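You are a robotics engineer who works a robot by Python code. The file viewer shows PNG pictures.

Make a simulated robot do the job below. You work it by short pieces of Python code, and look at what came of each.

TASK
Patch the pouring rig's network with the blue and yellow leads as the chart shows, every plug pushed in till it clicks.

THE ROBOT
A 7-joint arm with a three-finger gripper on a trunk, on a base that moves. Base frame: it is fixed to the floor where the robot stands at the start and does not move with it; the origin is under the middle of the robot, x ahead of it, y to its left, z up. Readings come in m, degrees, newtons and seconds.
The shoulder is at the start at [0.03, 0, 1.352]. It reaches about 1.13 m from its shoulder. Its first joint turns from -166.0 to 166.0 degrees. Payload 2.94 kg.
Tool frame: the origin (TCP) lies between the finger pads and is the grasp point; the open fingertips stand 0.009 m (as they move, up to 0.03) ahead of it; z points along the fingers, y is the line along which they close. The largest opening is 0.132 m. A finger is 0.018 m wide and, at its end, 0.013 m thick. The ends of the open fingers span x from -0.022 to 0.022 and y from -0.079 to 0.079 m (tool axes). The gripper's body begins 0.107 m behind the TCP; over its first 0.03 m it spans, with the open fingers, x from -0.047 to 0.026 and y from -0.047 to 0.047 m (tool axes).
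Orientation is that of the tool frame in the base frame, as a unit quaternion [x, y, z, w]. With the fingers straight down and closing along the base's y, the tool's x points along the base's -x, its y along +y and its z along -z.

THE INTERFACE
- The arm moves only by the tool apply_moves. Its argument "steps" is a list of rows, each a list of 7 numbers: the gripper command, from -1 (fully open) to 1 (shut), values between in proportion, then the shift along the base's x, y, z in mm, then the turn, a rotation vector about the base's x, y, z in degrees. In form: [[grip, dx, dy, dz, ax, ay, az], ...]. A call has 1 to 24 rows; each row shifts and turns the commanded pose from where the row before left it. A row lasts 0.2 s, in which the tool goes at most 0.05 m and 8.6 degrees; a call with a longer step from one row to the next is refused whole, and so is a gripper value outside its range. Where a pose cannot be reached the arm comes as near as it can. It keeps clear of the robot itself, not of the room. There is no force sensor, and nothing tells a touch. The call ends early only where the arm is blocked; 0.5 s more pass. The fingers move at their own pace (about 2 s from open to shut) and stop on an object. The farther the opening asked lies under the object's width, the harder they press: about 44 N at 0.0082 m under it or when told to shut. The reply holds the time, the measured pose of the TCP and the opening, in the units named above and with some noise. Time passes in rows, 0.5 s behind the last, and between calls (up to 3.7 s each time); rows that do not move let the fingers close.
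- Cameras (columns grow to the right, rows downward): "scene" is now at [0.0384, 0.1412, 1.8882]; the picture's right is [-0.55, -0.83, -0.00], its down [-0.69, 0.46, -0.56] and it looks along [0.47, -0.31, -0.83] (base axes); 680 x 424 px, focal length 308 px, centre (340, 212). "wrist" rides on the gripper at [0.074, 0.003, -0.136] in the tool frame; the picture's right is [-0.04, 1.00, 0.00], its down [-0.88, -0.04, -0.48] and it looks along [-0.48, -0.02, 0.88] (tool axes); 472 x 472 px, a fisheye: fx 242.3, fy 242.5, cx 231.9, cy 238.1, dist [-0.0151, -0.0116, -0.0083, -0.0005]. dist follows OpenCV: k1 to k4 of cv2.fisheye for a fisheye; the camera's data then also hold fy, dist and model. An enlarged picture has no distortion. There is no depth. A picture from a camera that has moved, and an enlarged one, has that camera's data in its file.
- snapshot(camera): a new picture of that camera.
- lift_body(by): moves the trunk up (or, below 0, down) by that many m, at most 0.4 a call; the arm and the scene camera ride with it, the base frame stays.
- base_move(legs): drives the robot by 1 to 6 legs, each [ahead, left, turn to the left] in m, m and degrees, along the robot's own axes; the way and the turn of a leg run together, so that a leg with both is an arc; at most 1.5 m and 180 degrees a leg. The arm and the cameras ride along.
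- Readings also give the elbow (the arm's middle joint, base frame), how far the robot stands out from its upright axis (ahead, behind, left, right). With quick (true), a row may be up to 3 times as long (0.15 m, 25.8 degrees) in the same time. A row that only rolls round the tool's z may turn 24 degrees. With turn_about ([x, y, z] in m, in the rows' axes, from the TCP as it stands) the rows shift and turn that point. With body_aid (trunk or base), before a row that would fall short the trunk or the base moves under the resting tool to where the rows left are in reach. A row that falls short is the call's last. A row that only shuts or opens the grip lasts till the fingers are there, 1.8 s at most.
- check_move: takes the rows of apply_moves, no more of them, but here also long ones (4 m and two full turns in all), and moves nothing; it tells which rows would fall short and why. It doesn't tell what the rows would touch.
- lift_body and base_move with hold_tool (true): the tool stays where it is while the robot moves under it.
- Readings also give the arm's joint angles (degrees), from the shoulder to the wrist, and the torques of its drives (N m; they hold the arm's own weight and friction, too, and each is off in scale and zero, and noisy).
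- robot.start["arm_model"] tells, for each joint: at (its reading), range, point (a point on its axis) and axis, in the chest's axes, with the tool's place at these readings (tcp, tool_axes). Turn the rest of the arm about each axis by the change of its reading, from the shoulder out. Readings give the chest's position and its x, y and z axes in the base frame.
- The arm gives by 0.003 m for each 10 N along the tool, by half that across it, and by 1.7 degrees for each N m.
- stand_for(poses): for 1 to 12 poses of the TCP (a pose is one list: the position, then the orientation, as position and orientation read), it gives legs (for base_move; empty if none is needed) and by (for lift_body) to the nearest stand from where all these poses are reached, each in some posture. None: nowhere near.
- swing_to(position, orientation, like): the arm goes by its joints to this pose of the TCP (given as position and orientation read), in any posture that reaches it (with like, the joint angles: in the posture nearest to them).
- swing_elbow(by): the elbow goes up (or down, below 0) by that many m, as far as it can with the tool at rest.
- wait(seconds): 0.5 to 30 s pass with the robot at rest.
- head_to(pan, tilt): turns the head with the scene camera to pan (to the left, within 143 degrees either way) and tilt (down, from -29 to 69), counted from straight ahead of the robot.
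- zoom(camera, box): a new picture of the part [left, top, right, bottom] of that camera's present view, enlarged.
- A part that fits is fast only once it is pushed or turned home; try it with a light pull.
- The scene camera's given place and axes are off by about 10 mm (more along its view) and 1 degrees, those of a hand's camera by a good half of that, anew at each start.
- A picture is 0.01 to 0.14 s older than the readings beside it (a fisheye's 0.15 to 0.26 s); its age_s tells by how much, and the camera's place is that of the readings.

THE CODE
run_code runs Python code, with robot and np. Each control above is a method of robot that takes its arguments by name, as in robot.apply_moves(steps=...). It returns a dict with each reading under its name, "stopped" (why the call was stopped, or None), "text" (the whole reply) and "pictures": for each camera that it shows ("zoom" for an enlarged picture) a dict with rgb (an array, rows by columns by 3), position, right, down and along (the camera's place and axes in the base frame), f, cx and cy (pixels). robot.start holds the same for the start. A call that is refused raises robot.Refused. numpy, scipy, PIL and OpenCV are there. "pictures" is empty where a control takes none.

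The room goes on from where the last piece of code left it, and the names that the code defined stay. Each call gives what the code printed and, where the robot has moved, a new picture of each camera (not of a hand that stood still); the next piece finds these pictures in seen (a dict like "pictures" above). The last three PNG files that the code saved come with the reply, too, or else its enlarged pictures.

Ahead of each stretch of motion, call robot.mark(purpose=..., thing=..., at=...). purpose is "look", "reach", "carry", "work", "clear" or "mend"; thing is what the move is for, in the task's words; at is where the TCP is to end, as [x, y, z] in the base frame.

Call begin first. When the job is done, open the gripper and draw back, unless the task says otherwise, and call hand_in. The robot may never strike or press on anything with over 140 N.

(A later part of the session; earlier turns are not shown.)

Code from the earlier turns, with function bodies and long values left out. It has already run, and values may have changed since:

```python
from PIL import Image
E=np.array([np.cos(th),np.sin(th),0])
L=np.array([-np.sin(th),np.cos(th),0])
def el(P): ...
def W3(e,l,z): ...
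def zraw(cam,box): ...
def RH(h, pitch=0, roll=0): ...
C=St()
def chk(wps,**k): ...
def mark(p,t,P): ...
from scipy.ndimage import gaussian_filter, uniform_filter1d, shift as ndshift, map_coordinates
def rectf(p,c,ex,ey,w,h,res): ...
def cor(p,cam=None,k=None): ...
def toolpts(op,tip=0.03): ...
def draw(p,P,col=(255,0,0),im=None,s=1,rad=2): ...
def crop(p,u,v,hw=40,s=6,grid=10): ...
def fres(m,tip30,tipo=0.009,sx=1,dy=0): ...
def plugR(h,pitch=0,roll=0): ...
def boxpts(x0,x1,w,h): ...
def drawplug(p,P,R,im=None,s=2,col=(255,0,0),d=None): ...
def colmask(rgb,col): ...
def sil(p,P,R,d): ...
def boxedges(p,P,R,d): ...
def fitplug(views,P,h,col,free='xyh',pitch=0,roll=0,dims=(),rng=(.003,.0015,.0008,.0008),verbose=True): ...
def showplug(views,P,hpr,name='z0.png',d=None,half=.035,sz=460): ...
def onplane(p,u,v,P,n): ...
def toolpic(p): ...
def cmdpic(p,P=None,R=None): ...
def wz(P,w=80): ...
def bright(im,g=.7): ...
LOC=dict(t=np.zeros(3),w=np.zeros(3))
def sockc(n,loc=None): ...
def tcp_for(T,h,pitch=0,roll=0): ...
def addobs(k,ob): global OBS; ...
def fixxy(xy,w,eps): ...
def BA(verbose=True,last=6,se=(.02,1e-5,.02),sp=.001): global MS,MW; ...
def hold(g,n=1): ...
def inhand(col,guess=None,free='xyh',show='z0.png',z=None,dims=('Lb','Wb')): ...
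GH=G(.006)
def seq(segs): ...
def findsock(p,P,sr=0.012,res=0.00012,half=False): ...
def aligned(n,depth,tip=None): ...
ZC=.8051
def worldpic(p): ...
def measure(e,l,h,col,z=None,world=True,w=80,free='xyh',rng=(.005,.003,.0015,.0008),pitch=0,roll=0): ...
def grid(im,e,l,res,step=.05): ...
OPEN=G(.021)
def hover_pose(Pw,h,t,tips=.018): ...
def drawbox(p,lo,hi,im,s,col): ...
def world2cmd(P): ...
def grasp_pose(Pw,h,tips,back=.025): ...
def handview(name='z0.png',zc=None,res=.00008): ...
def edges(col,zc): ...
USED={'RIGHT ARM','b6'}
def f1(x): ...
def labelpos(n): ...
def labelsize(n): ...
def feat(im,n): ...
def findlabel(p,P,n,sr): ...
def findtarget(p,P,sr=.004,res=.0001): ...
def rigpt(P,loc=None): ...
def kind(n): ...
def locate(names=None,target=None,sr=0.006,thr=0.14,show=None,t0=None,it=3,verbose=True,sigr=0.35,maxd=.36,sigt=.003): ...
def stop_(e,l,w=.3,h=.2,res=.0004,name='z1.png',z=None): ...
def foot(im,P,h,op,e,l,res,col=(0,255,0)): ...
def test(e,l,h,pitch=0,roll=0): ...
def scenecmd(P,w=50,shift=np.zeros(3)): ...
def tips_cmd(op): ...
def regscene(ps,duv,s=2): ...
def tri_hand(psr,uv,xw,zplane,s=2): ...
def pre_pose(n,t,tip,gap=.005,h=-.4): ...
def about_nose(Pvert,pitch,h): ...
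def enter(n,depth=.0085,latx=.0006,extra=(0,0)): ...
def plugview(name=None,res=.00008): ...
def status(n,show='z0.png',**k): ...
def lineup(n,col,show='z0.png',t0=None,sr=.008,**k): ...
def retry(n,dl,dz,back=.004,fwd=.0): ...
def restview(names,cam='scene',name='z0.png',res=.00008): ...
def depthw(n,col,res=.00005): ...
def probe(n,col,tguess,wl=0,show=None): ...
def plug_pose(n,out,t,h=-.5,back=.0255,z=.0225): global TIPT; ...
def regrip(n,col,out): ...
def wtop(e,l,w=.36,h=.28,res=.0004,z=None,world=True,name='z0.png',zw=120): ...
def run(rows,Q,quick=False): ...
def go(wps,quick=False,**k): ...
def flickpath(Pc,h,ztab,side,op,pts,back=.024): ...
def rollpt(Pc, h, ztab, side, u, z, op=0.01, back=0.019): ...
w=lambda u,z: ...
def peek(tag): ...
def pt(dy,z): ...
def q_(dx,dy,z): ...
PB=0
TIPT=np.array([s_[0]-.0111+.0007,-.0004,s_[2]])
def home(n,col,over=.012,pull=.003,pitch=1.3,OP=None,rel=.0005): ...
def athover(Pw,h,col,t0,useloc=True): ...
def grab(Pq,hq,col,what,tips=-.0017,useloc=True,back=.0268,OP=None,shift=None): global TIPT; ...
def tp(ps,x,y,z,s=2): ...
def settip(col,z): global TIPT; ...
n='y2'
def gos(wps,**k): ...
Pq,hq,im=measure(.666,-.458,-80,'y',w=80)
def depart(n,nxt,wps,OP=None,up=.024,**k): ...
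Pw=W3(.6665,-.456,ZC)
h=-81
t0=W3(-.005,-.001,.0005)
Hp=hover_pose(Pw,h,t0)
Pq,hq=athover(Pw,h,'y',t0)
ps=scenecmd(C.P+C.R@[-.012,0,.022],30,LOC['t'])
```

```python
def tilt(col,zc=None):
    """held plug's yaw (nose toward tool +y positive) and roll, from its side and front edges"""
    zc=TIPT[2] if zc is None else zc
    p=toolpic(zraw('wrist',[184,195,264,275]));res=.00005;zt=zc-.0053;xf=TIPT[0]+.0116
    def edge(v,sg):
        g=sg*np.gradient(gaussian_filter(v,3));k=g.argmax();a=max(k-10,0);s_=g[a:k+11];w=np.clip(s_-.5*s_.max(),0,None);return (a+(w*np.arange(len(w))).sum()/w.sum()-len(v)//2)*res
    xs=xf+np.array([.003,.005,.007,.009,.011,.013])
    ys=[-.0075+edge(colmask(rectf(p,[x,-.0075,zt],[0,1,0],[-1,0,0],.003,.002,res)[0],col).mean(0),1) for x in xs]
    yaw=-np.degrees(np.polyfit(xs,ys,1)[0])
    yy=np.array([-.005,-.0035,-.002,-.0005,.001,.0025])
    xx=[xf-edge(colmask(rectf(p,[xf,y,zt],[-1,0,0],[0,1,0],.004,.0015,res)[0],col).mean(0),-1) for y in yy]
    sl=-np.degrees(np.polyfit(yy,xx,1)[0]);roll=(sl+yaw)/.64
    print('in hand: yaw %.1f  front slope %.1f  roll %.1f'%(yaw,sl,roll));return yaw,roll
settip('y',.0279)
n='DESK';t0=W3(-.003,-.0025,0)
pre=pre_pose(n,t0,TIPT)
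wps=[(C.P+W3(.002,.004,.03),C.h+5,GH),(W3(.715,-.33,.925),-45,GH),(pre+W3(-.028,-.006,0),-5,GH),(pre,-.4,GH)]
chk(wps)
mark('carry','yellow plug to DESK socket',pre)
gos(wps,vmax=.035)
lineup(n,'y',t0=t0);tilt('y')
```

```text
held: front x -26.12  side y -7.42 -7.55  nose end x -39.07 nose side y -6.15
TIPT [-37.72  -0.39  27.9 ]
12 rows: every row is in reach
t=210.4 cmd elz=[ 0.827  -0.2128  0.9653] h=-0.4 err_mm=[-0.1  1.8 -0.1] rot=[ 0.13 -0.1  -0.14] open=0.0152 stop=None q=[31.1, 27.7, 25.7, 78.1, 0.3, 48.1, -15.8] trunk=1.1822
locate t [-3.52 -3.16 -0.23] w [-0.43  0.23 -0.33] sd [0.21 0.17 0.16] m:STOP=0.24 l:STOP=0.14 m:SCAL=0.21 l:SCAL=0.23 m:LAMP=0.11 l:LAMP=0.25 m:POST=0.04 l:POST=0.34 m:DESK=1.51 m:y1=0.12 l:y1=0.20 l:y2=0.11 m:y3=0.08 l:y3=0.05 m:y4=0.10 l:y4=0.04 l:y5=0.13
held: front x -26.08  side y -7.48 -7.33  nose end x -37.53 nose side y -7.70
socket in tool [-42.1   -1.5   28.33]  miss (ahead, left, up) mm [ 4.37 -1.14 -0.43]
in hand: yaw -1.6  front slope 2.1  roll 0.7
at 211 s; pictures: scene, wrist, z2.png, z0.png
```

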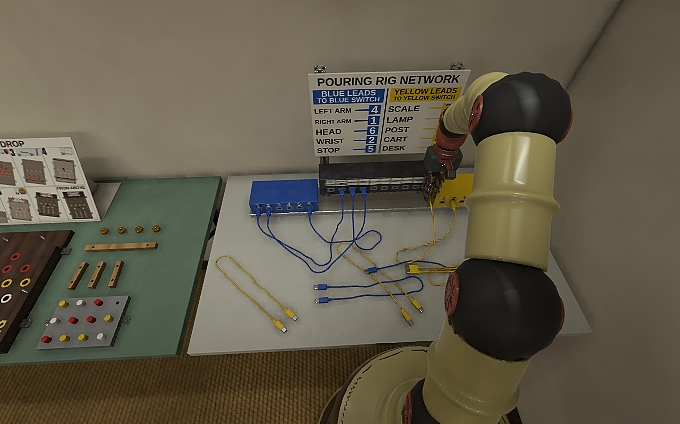

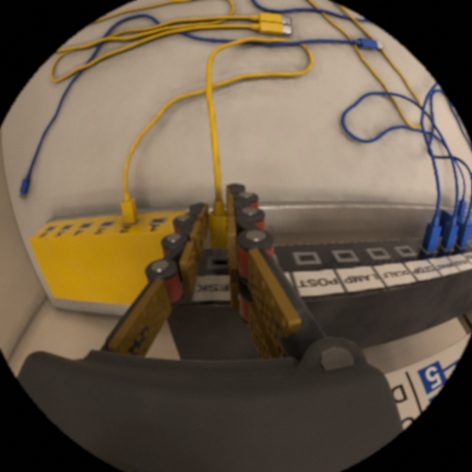

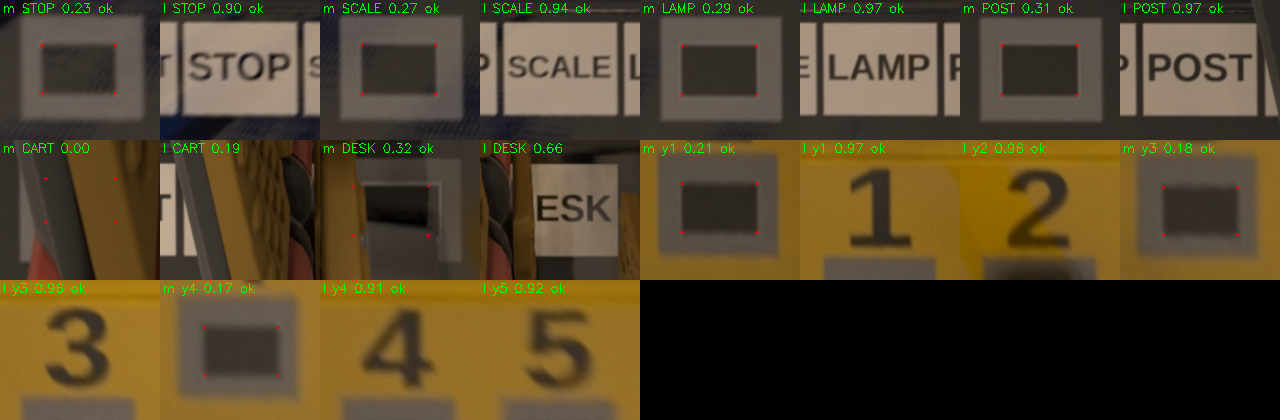

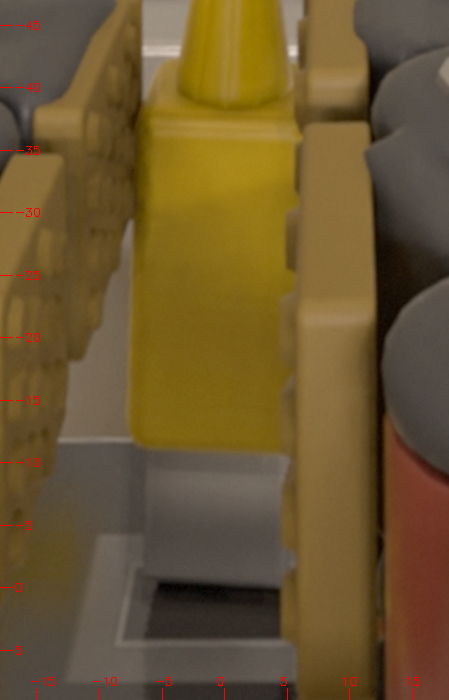

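```python
def enter(n,depth=.0085,latx=.0007,extra=(0,.0002),yaw=0):
    s_=C.R.T@(sockc(n)-C.P);m=el(C.R@(s_-TIPT));m[1]+=extra[0];m[2]+=extra[1];dl=m[1]+np.clip(m[1]*1.0,-latx,latx)
    h=C.h+0.8*(np.degrees(LOC['w'][2])-yaw-C.h);P0=C.P+C.R@TIPT-RH(h,PB)@TIPT
    P1=P0+W3(max(m[0]-.0025,0),dl,m[2]);P2=P0+W3(m[0]+depth,m[1]+(dl-m[1])*.8,m[2])
    C.seat=P0+W3(m[0]+.0108,m[1]+(dl-m[1])*.6,m[2]);C.t_free=LOC['t'].copy();C.w_free=LOC['w'].copy()
    mark('work',f'push plug into {n}',C.seat)
    r=seq([('go',[(P1,h,GH,PB,0)],dict(vmax=.004)),('go',[(P2,h,GH,PB,0)],dict(vmax=.0035))]);print(r['joint torques'])
    LOC['t']=LOC['t']+E*.003;LOC['w']=LOC['w']-L*np.radians(.3)
    USED.add(n)
    return status(n,sr=.010,sigr=.5)
TIPT[1]=-.0006
d,im=enter(n,yaw=-1.5,extra=(-.0002,.0002))
if d>2.8: ok=home(n,'y')
```

```text
t=212.6 cmd elz=[ 0.8399 -0.2154  0.9651] h=0.9 err_mm=[-3.9  3.4 -0.8] rot=[0.24 0.73 0.1 ] open=0.0152 stop=None q=[31.0, 30.0, 24.8, 75.5, 0.0, 50.1, -16.8] trunk=1.1828
[0.68, -31.17, -26.75, -15.39, 0.23, -2.67, 0.11]
no landmarks found
t [-0.5 -3.2 -0.2] sd [9. 9. 9.] nose depth 5.34  socket left 0.84 up 0.01
t=213.5 cmd elz=[ 0.8535 -0.2152  0.9645] h=0.9 err_mm=[-13.2   2.1   1.6] rot=[0.22 2.03 0.21] open=0.0152 stop=None q=[30.8, 31.6, 24.1, 73.8, 0.1, 51.4, -16.9] trunk=1.1824
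t [ 8.5 -4.1 -0.6] sd [0.26 0.17 0.15] nose depth 9.68  socket left -0.09 up 0.08
   force ~24.7 N  j4 -22.3 j5 1.31  body front -1.85 mm  pitch -0.80
t=214.3 cmd elz=[ 0.8392 -0.2152  0.9651] h=0.9 err_mm=[2.2 2.7 0.3] rot=[0.21 0.15 0.1 ] open=0.0152 stop=None q=[31.0, 29.9, 24.8, 75.4, 0.3, 49.7, -17.1] trunk=1.1826
t [-6.4 -4.1 -0.2] sd [0.19 0.16 0.12] nose depth 10.62  socket left -0.01 up 0.03
   force ~-3.1 N  j4 -9.8 j5 -0.34  body front -1.67 mm  pitch 0.01
t=215.4 cmd elz=[ 0.8427 -0.2152  0.9651] h=0.9 err_mm=[-0.6  1.6  1.5] rot=[-0.15  0.21  0.21] open=0.0207 stop=None q=[30.8, 30.0, 24.7, 75.3, -0.3, 49.7, -16.5] trunk=1.1823
t [-2.6 -2.5 -0.6] sd [0.2  0.17 0.12] nose depth 10.20  socket left 1.49 up -0.37
   force ~0.2 N  j4 -11.2 j5 -0.06  body front -0.80 mm  pitch -0.08
at 215 s; pictures: scene, wrist, z0.png
```

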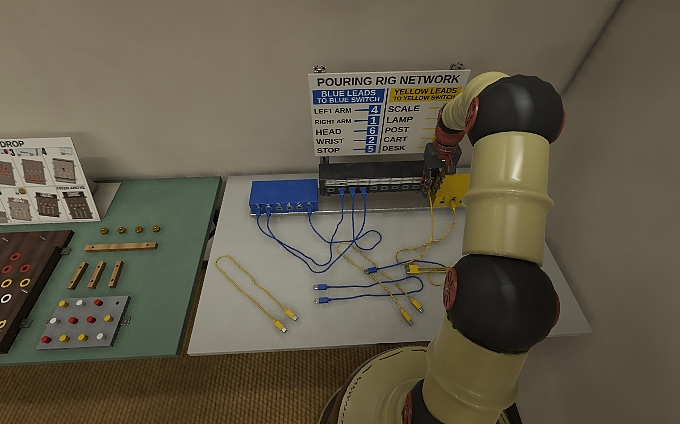

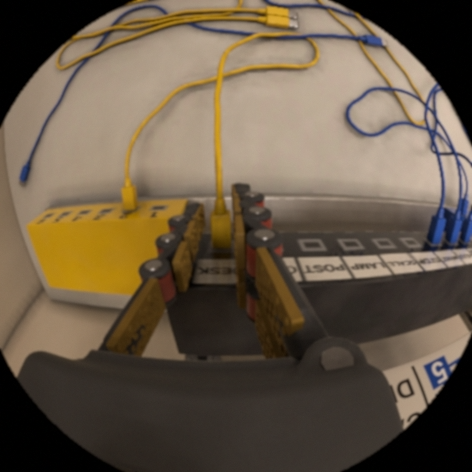

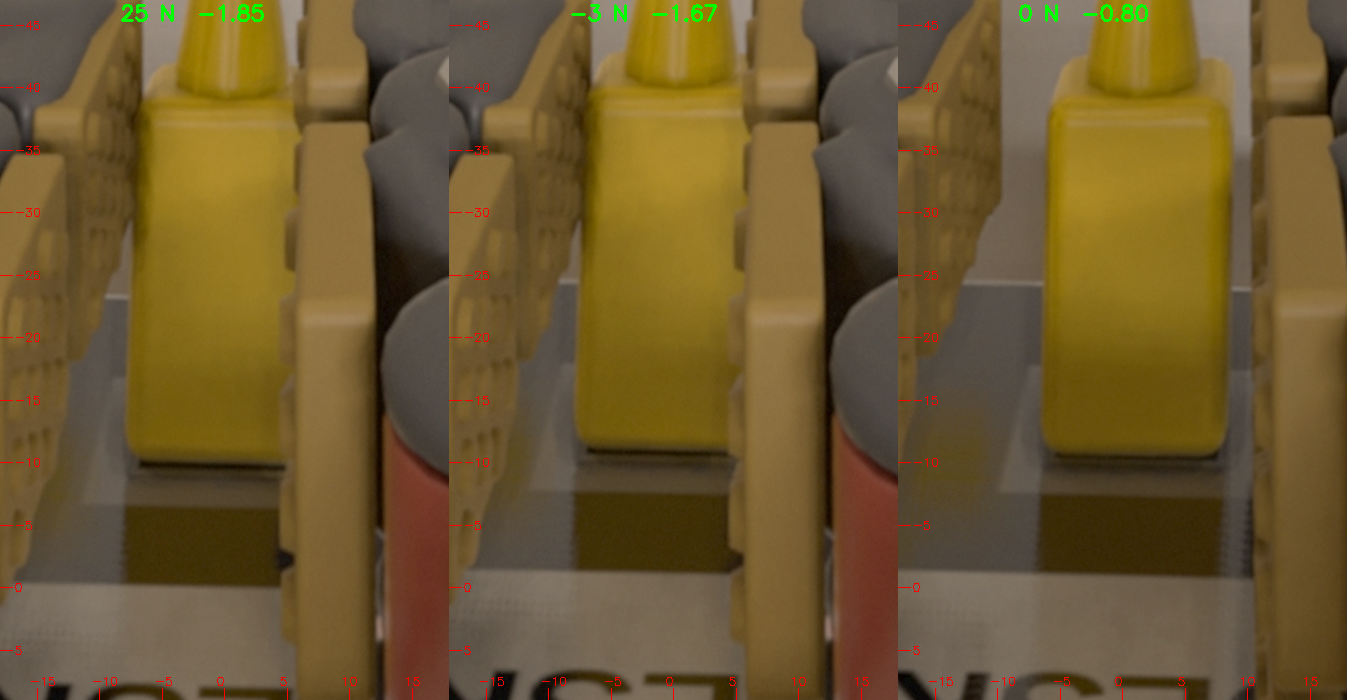

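```python
wtop(.68,-.2,w=.5,h=.26,res=.0004,name='z0.png',zw=100);
restview(['RIGHT ARM','HEAD','WRIST','DESK','y2'],name='z1.png')
stop_(.62,-.05,w=.44,h=.36,res=.0005,name='z2.png');
```

```text
RIGHT ARM front at -0.56 label 0.97 [-0.    0.08  0.15]
HEAD front at -0.56 label 0.96 [0.   0.09 0.19]
WRIST front at -0.64 label 0.97 [-0.    0.12  0.15]
DESK front at -4.16 label 0.36 [0. 0. 0.]
y2 front at -0.80 label 0.99 [-0.    0.01  0.27]
at 215 s; pictures: z0.png, z1.png, z2.png
```

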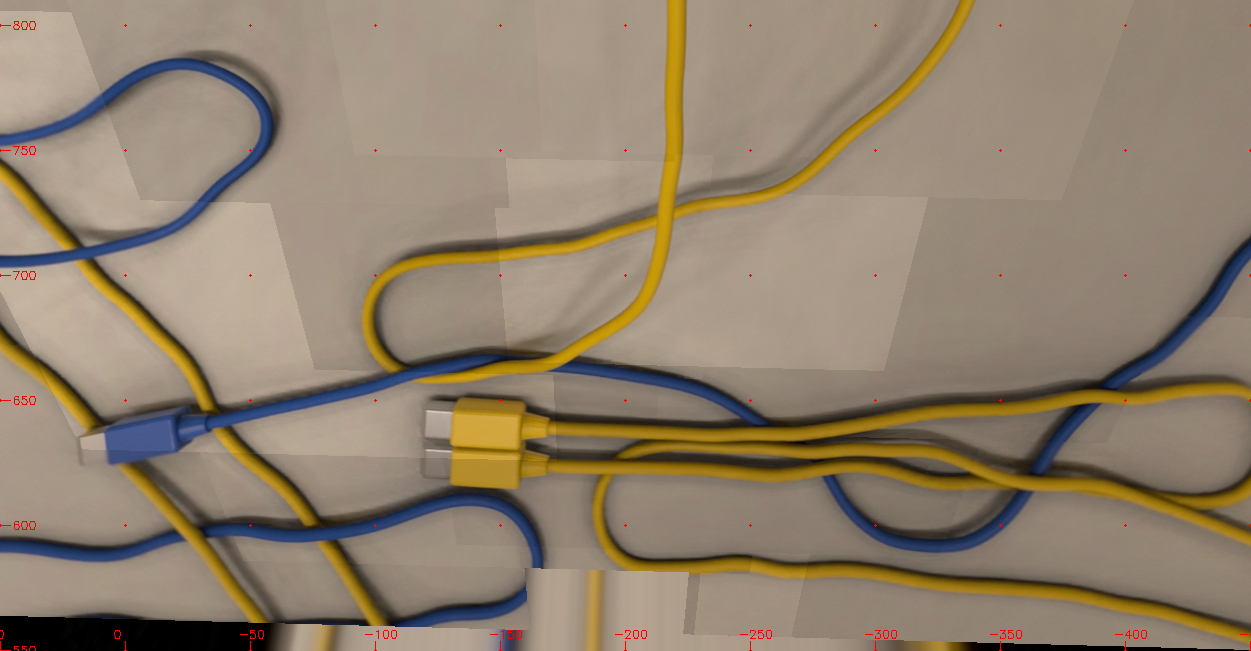

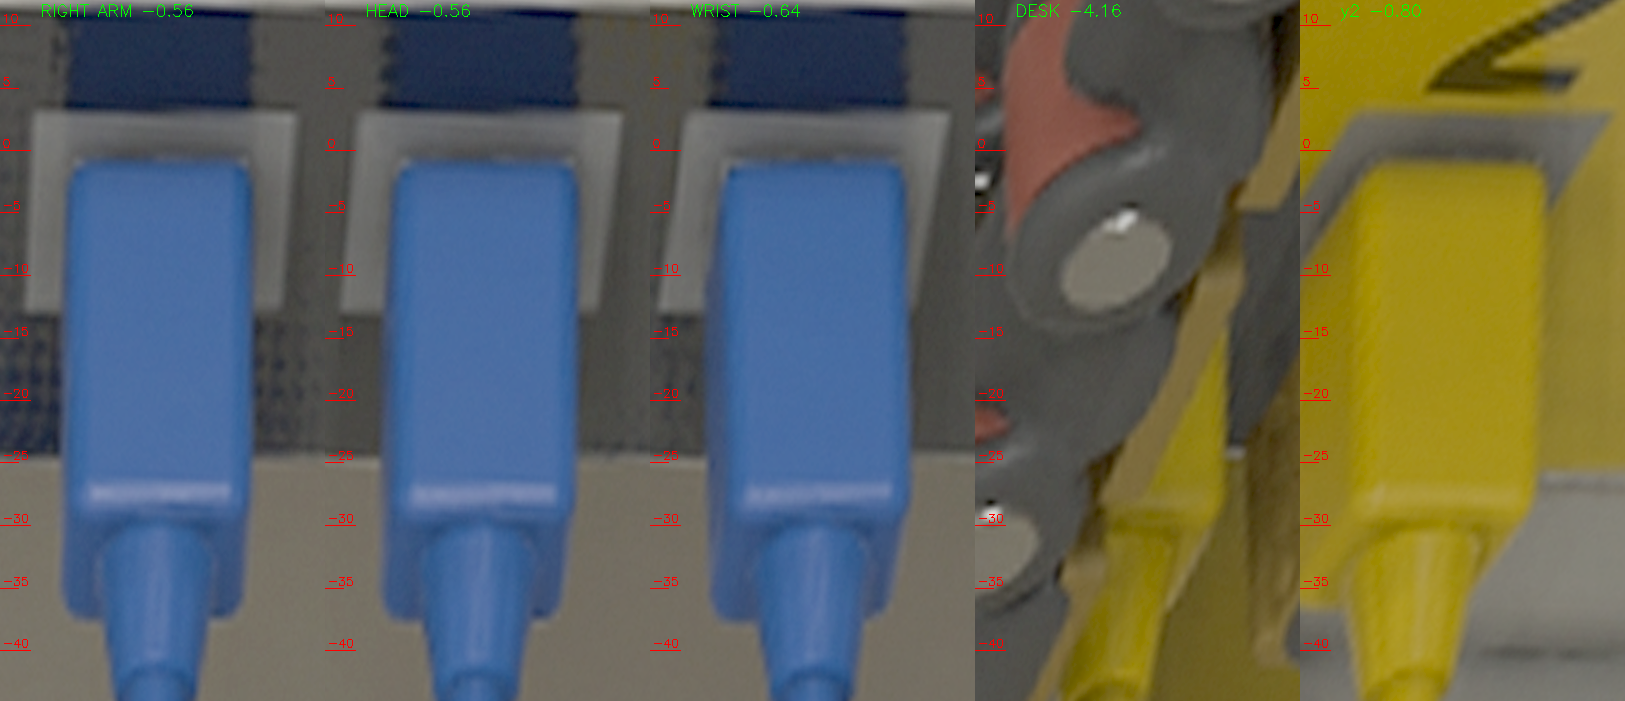

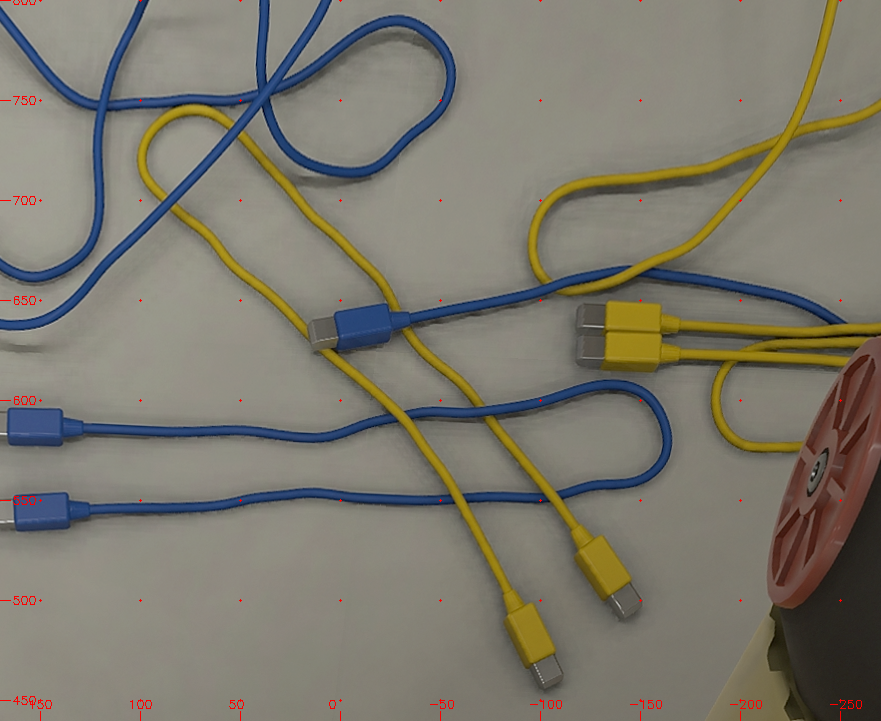

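```python
BACK=.0278
Pq,hq,im=measure(.635,.003,98,'b',z=ZC+.002,w=80)
Pw=W3(.635,.003,ZC+.002);h=99;t0=W3(.0,-.002,0)
Hp=hover_pose(Pw,h,t0,tips=.02)
depart(n,'blue plug',[(W3(.76,-.18,.98),22,OPEN),(W3(.67,-.075,.90),70,OPEN),(Hp,h,OPEN)],wmax=8.5)
Pq,hq=athover(Pw,h,'b',t0)
restview(['DESK','y2'],name='z1.png')
ps=scenecmd(world2cmd(Pq)-plugR(h)[:,0]*.012,30,LOC['t'])
Image.fromarray(bright(ps['rgb'],.55)).resize((1020,636),Image.BICUBIC).save('z2.png')
```

```text
plug elz [634.6   2.4 807.1] h,p,r [101.3   0.    0. ] {} n [83] inl 55
t=219.3 cmd elz=[ 0.6393 -0.0265  0.8484] h=99.0 err_mm=[0.1 2.8 1.6] rot=[ 0.12  0.19 -0.29] open=0.0207 stop=None q=[14.3, 12.6, 42.7, 104.8, 0.6, 19.8, -98.5] trunk=1.1829
no landmarks found
plug elz [632.    4.1 807.1] h,p,r [100.1   0.    0. ] {} n [101] inl 94
plug in tool [-29.4   2.8  41.3]
DESK front at -3.04 label 0.08 [0. 0. 0.]
y2 front at -5.60 label -0.02 [0. 0. 0.]
at 220 s; pictures: scene, wrist, z0.png, z1.png, z2.png
```

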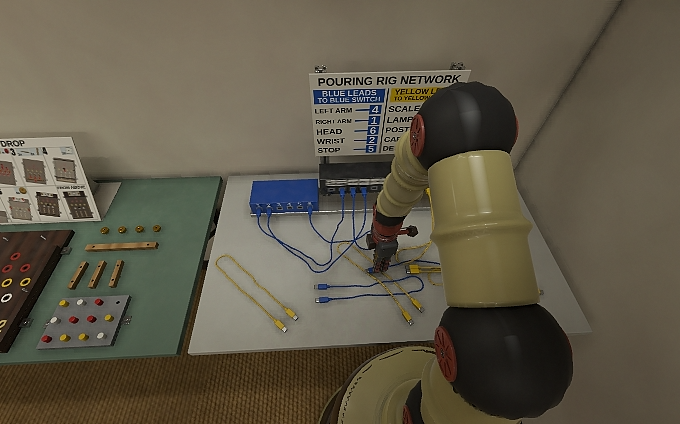

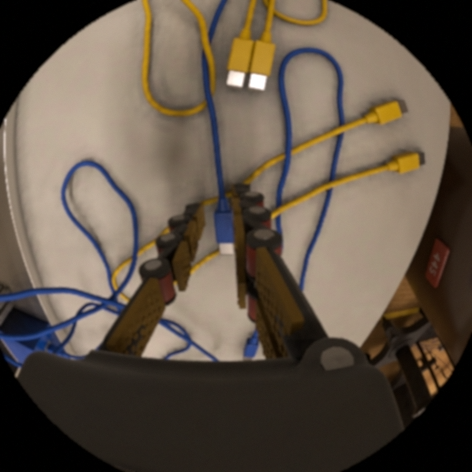

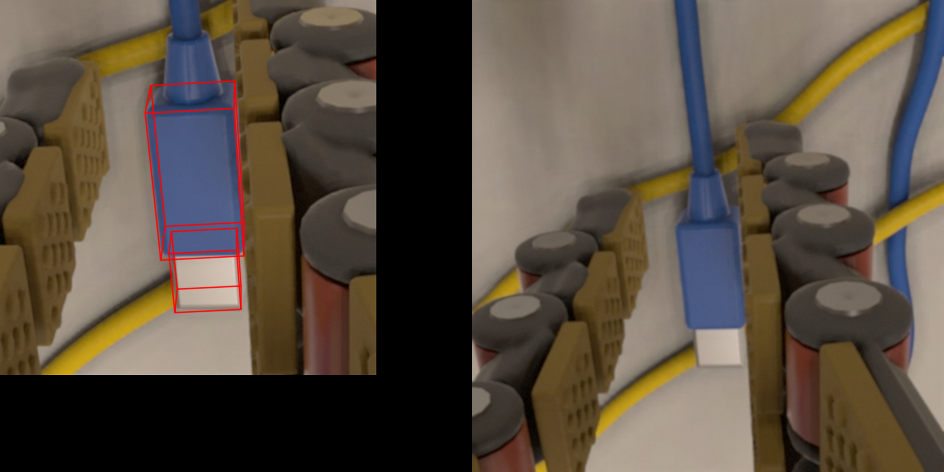

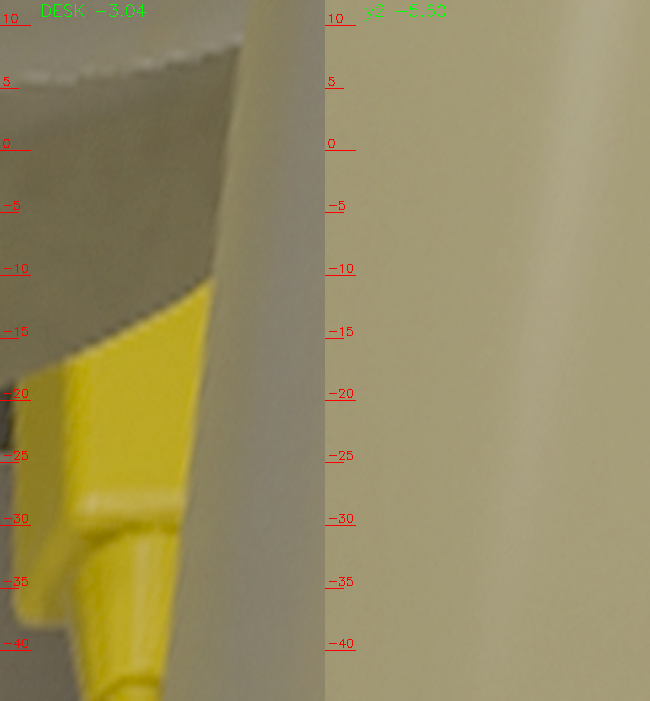

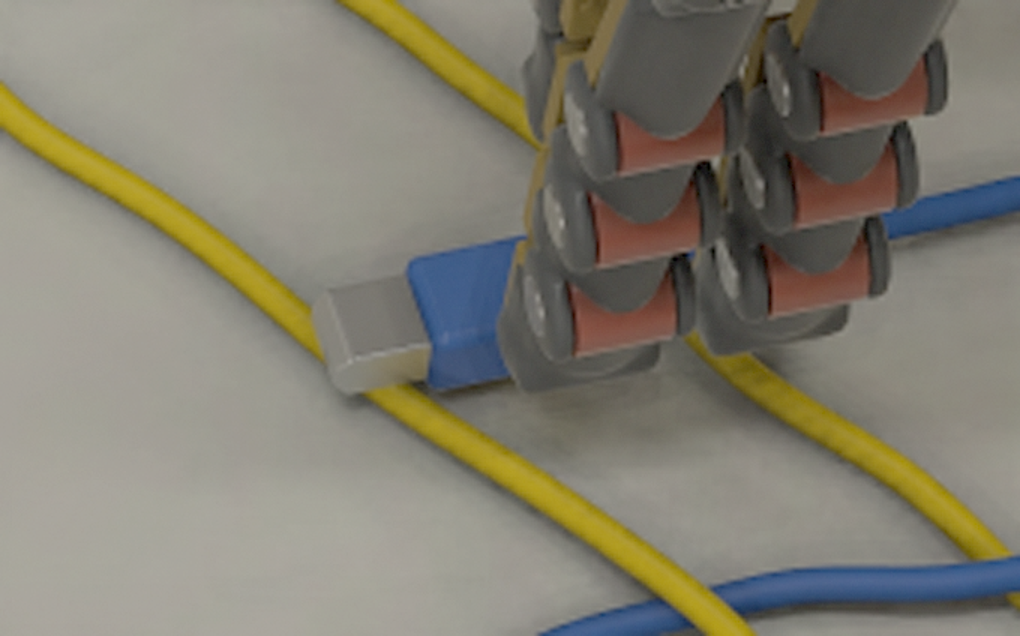

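```python
grab(Pq,hq,'b','blue plug',tips=.0032,useloc=False,back=.0278)
ps=scenecmd(C.P+C.R@[-.012,0,.022],30,LOC['t'])
Image.fromarray(bright(ps['rgb'],.55)).resize((1360,848),Image.BICUBIC).save('z0.png')
print('finger pad corners front',tp(ps,-21.5,7.4,29.3),tp(ps,-21.5,9.8,29.3),' thumb front',tp(ps,-8.4,-6.9,29.3),tp(ps,-8.4,-9.3,29.3))
xf=TIPT[0]*1000+11.6
for z in (25,26,27,28): x=xf-(z-TIPT[2]*1000)*.62-.5;print(z,'body top far front corner',tp(ps,x,-7.2,z-5.8),'nose top near edge at body',tp(ps,x,5.4,z-4),'nose far',tp(ps,x,-6.2,z-4))
```

```text
t=222.2 cmd elz=[ 0.6368 -0.0253  0.8336] h=100.1 err_mm=[-0.6  1.4  1.4] rot=[ 0.04 -0.16 -0.19] open=0.0147 stop=None q=[14.0, 13.8, 43.8, 104.4, 0.3, 17.6, -99.2] trunk=1.1829
[0.09, -20.9, -18.68, -5.51, 0.01, 0.09, 0.05]
held: front x -27.13  side y -7.22 -7.20  nose end x -37.88 nose side y -5.35
TIPT [-38.7341  -0.4     26.6   ]
finger pad corners front [586.  541.2] [592.7 562.5]  thumb front [669.7 389.3] [662.9 368.5]
25 body top far front corner [504.3 377.7] nose top near edge at body [537.9 497.1] nose far [505.7 394.6]
26 body top far front corner [497.6 383.4] nose top near edge at body [531.2 502.8] nose far [499.  400.3]
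27 body top far front corner [490.9 389.2] nose top near edge at body [524.5 508.5] nose far [492.4 406.1]
28 body top far front corner [484.3 395. ] nose top near edge at body [517.8 514.2] nose far [485.7 411.8]
at 222 s; pictures: scene, wrist, z1.png, z0.png
```

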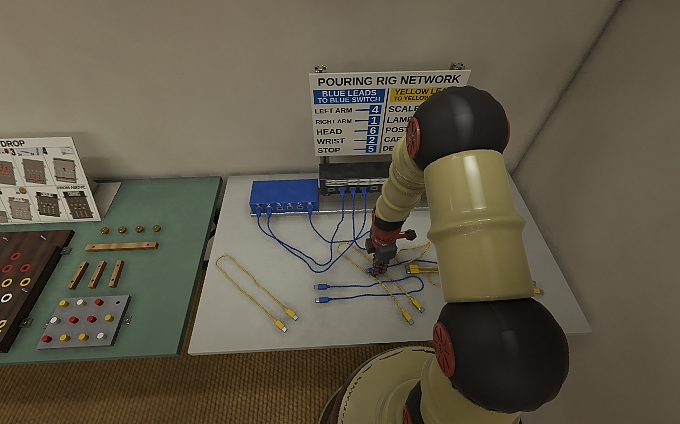

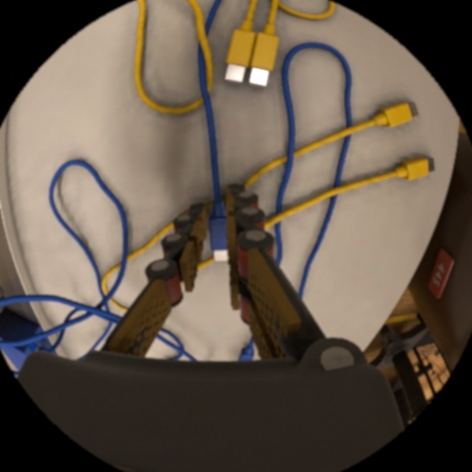

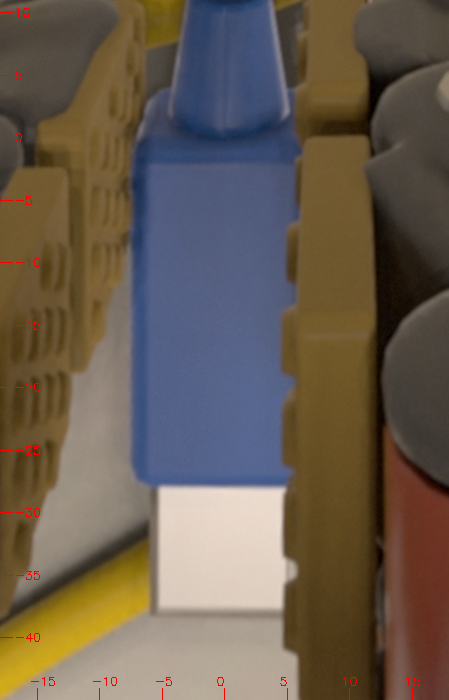

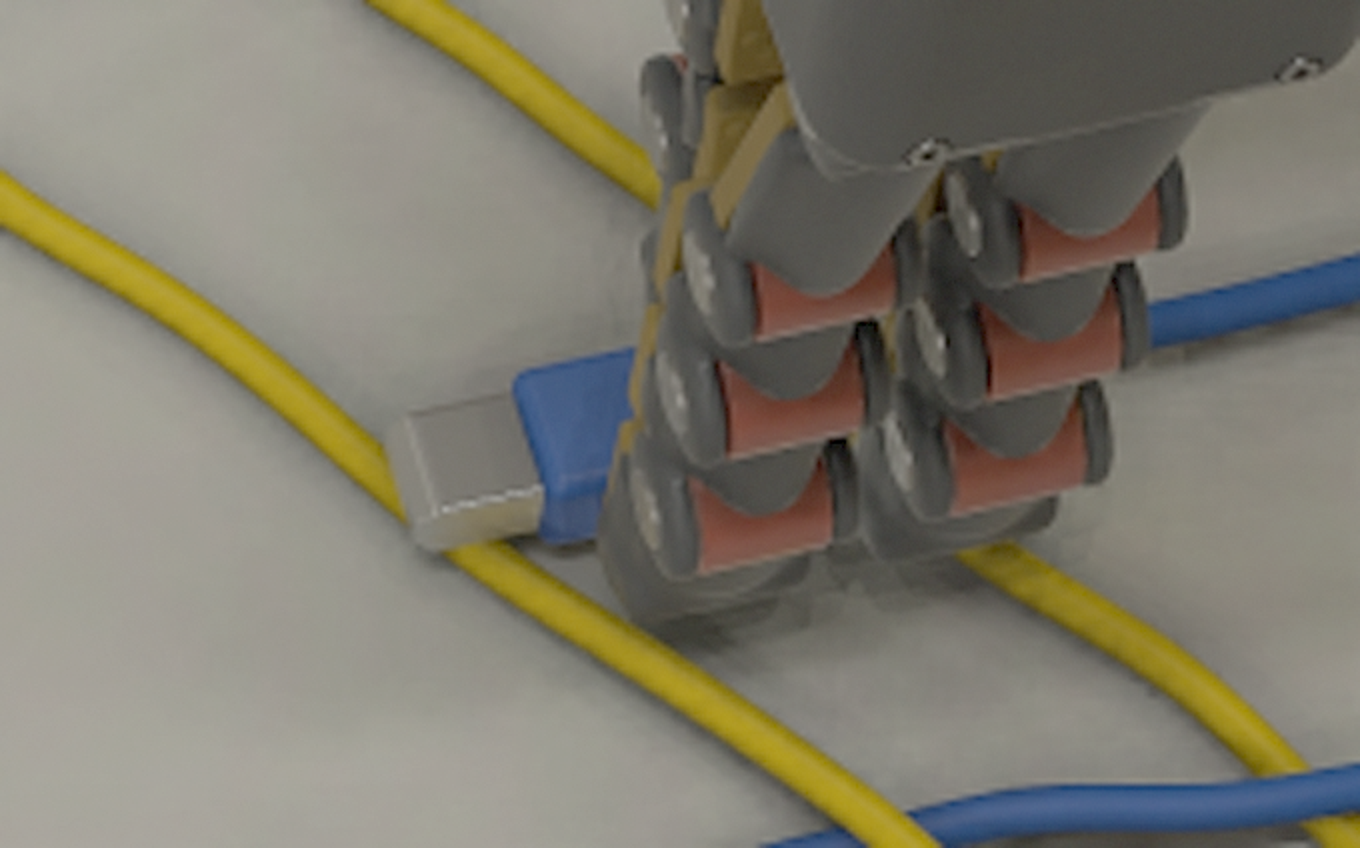

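```python
settip('b',.0256)
n='b5';t0=W3(.003,-.003,0)
pre=pre_pose(n,t0,TIPT)
wps=[(C.P+W3(0,.008,.028),C.h-5,GH),(W3(.635,.10,.885),66,GH),(W3(.70,.205,.885),28,GH),(pre+W3(-.035,.001,.002),3,GH),(pre,-.4,GH)]
chk(wps)
mark('carry','blue plug to blue socket 5',pre)
gos(wps,vmax=.03)
lineup(n,'b',t0=t0);yw,rl=tilt('b')
```

```text
held: front x -26.53  side y -7.09 -7.07  nose end x -37.23 nose side y -5.20
TIPT [-38.13  -0.19  25.6 ]
15 rows: every row is in reach
t=225.8 cmd elz=[0.8326 0.2245 0.873 ] h=-0.4 err_mm=[-0.5  3.4  0.1] rot=[-0.11 -0.01  0.2 ] open=0.0147 stop=None q=[-7.2, 38.3, 27.2, 70.2, -0.1, 44.0, 22.7] trunk=1.1822
locate t [ 2.42 -3.91 -0.74] w [-0.08  0.09 -0.71] sd [0.09 0.14 0.16] l:b1=0.05 l:b2=0.08 m:b3=0.08 l:b3=0.02 m:b5=0.03 l:b5=0.08 m:LEFT=0.01
held: front x -26.70  side y -7.16 -7.08  nose end x -38.45 nose side y -5.70
socket in tool [-42.55  -1.6   26.41]  miss (ahead, left, up) mm [ 4.41 -1.44 -0.81]
in hand: yaw -0.7  front slope -0.6  roll -2.1
at 226 s; pictures: scene, wrist, z2.png, z0.png
```

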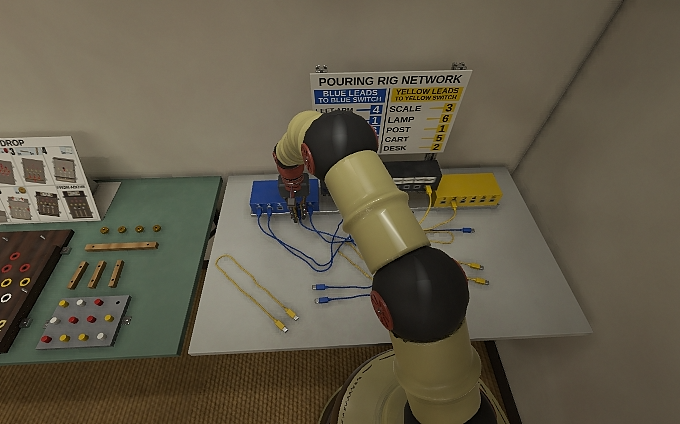

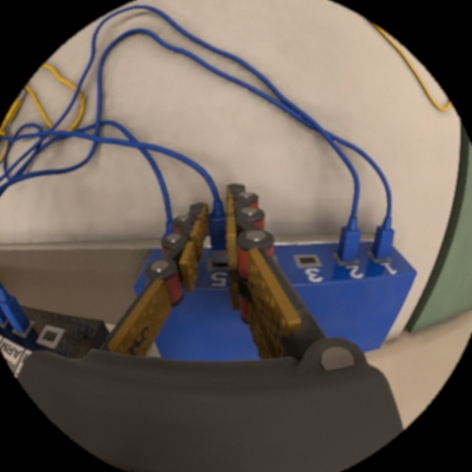

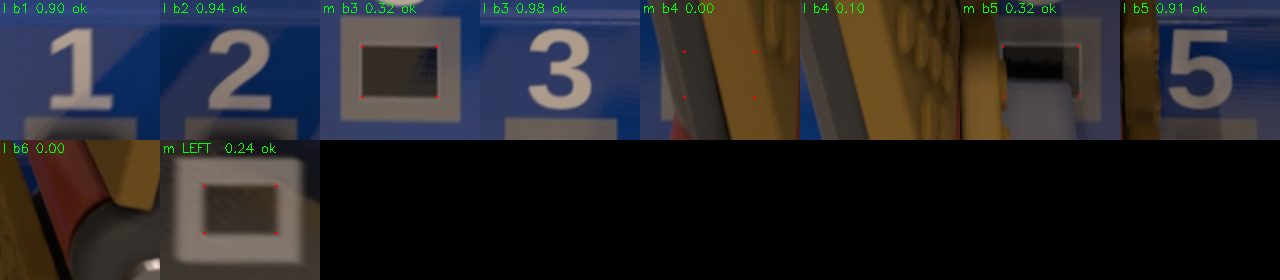

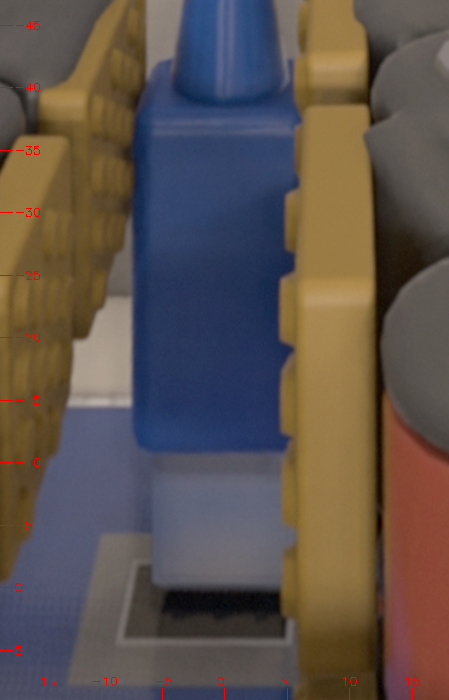

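```python
TIPT[0]=-.0383;TIPT[1]=0
d,im=enter(n,yaw=-.3,extra=(0,.00055))
if d>2.8 and LOC['sd'][0]<2: ok=home(n,'b')
```

```text
t=227.8 cmd elz=[0.8453 0.2223 0.8727] h=-0.4 err_mm=[-3.5  3.   1.5] rot=[-0.14  0.21  0.32] open=0.0147 stop=None q=[-6.7, 39.9, 26.3, 68.3, 0.1, 45.3, 21.7] trunk=1.1824
[3.93, -32.88, -26.26, -13.47, -0.89, -1.88, 0.26]
t [ 5.9 -4.6 -1.3] sd [0.14 0.22 0.18] nose depth 4.93  socket left -0.01 up -1.00
t=228.8 cmd elz=[0.859  0.2224 0.8721] h=-0.4 err_mm=[-11.    4.    0.7] rot=[-0.43  1.94  0.43] open=0.0147 stop=None q=[-6.5, 42.0, 25.4, 66.2, -0.1, 47.1, 21.8] trunk=1.1811
t [13.9 -4.9 -1.4] sd [0.14 0.2  0.14] nose depth 10.74  socket left -0.07 up -1.15
   force ~25.0 N  j4 -21.4 j5 -2.24  body front -0.05 mm  pitch 0.22
t=229.4 cmd elz=[0.8446 0.2224 0.8727] h=-0.4 err_mm=[ 2.5  3.3 -0. ] rot=[-0.01  0.11  0.32] open=0.0147 stop=None q=[-6.6, 40.5, 26.1, 67.7, 0.1, 45.5, 21.7] trunk=1.1828
t [-1.2 -4.6 -0.2] sd [0.14 0.23 0.19] nose depth 11.25  socket left -0.09 up 0.15
   force ~0.5 N  j4 -10.7 j5 -0.22  body front 0.01 mm  pitch -0.25
t=231.1 cmd elz=[0.8481 0.2224 0.8727] h=-0.4 err_mm=[-1.6  3.   0.8] rot=[-0.11 -0.01 -0.14] open=0.0208 stop=None q=[-6.6, 40.1, 26.2, 68.0, -0.3, 45.3, 22.5] trunk=1.1817
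t [ 2.8 -3.9 -0.2] sd [0.12 0.15 0.16] nose depth 10.96  socket left 0.82 up -0.02
   force ~0.4 N  j4 -10.4 j5 0.13  body front -0.19 mm  pitch 0.09
at 231 s; pictures: scene, wrist, z0.png
```

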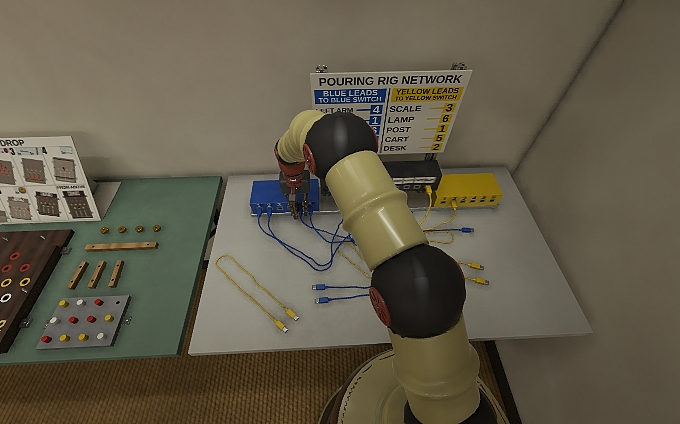

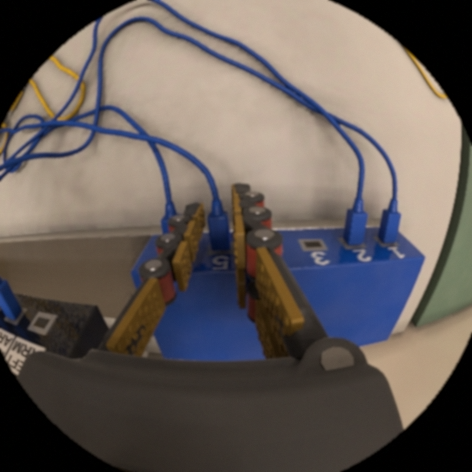

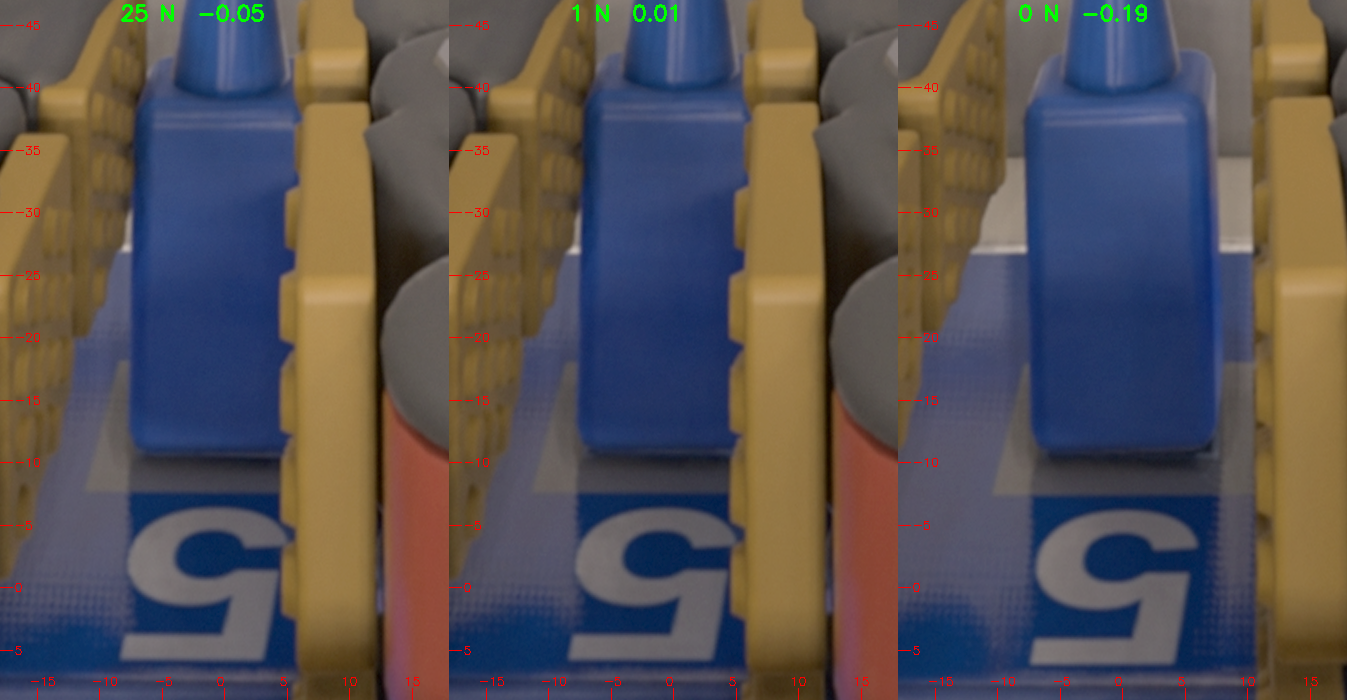

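```python
stop_(.68,-.33,w=.4,h=.42,res=.0004,name='z0.png');
wtop(.72,.05,w=.5,h=.3,res=.0005,name='z1.png',zw=100);
restview(['DESK','y2','b1','b2'],name='z2.png')
```

```text
DESK front at -0.80 label 0.98 [-0.   -0.03  0.28]
y2 front at -0.80 label 0.98 [-0.   -0.06  0.26]
b1 front at -0.64 label 0.97 [ 0.   -0.27  0.35]
b2 front at -0.72 label 0.97 [ 0.   -0.1   0.14]
at 231 s; pictures: z0.png, z1.png, z2.png
```

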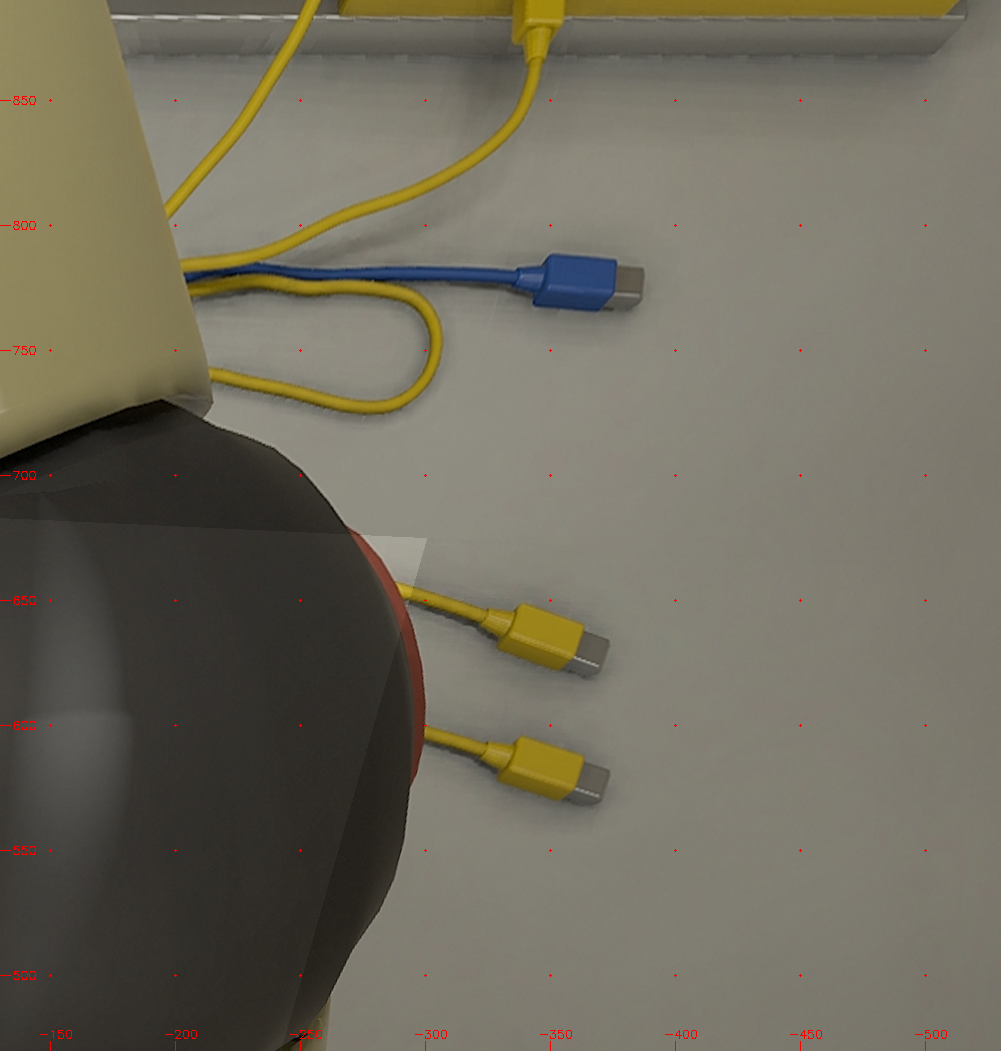

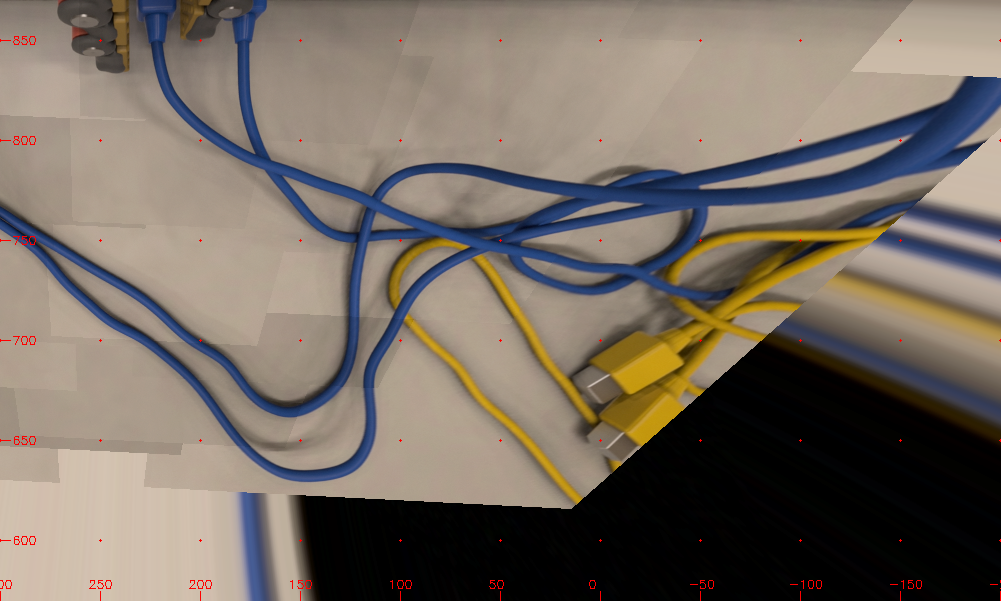

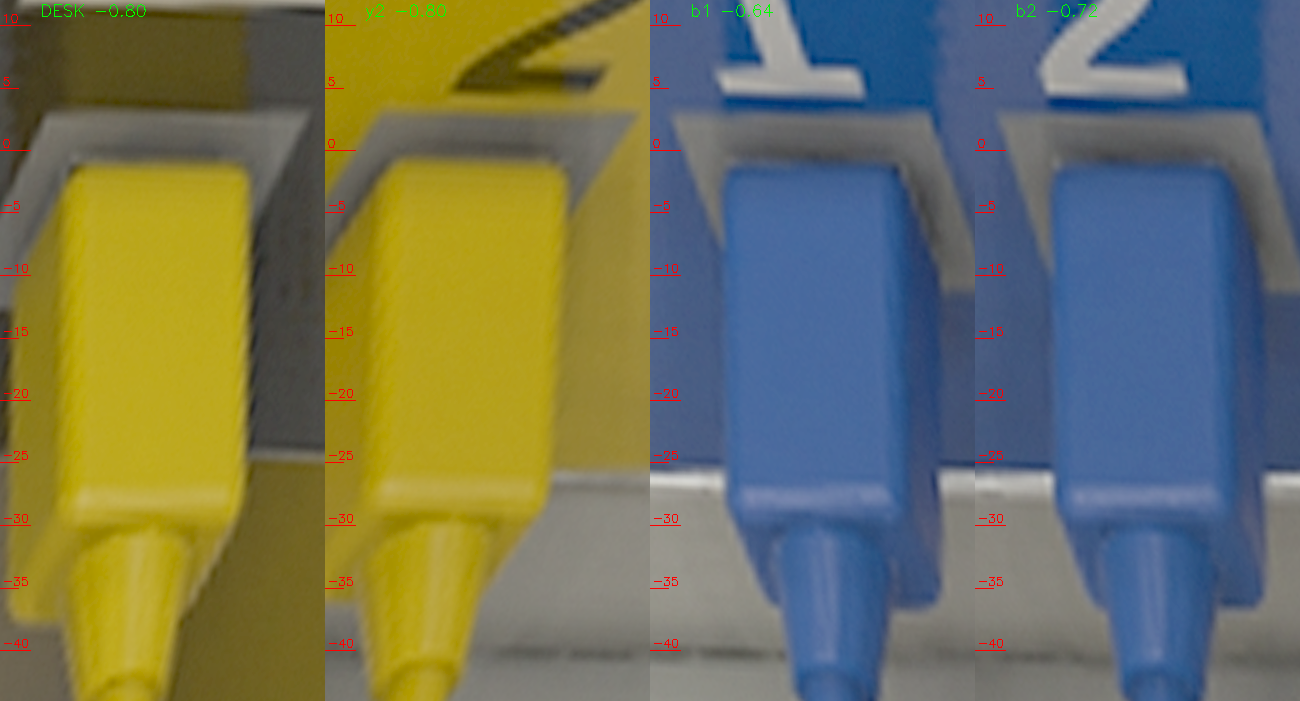

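```python
T=W3(.70,-.335,.895)
wps=[(W3(.75,.2,.925),-8,OPEN),(W3(.665,.02,.945),-35,OPEN),(W3(.66,-.2,.93),-68,OPEN),(T,-88,OPEN)]
depart(n,'blue plug',wps)
LOC['t']=W3(-.005,-.001,0);LOC['w']=np.zeros(3)
ob=locate(sr=.008)
stop_(.70,-.10,w=.42,h=.32,res=.0003,name='z0.png');
wtop(.70,-.24,w=.36,h=.3,res=.0004,name='z1.png');
```

```text
t=236.1 cmd elz=[ 0.7   -0.335  0.895] h=-88.0 err_mm=[-1.4  0.4  0.1] rot=[0.04 0.25 0.29] open=0.0208 stop=None q=[46.3, 23.5, 33.9, 86.0, -0.1, 36.6, 56.7] trunk=1.183
locate t [-5.32 -0.86  0.  ] w [-0.14 -0.02 -0.53] sd [0.38 0.41 0.83] m:y1=0.08 l:y1=0.11 l:y2=0.05 m:y3=0.08 l:y3=0.05 m:y4=0.04 l:y4=0.03 m:y5=0.02 l:y5=0.10 m:y6=0.22 l:y6=0.07
at 237 s; pictures: scene, wrist, z0.png, z1.png
```

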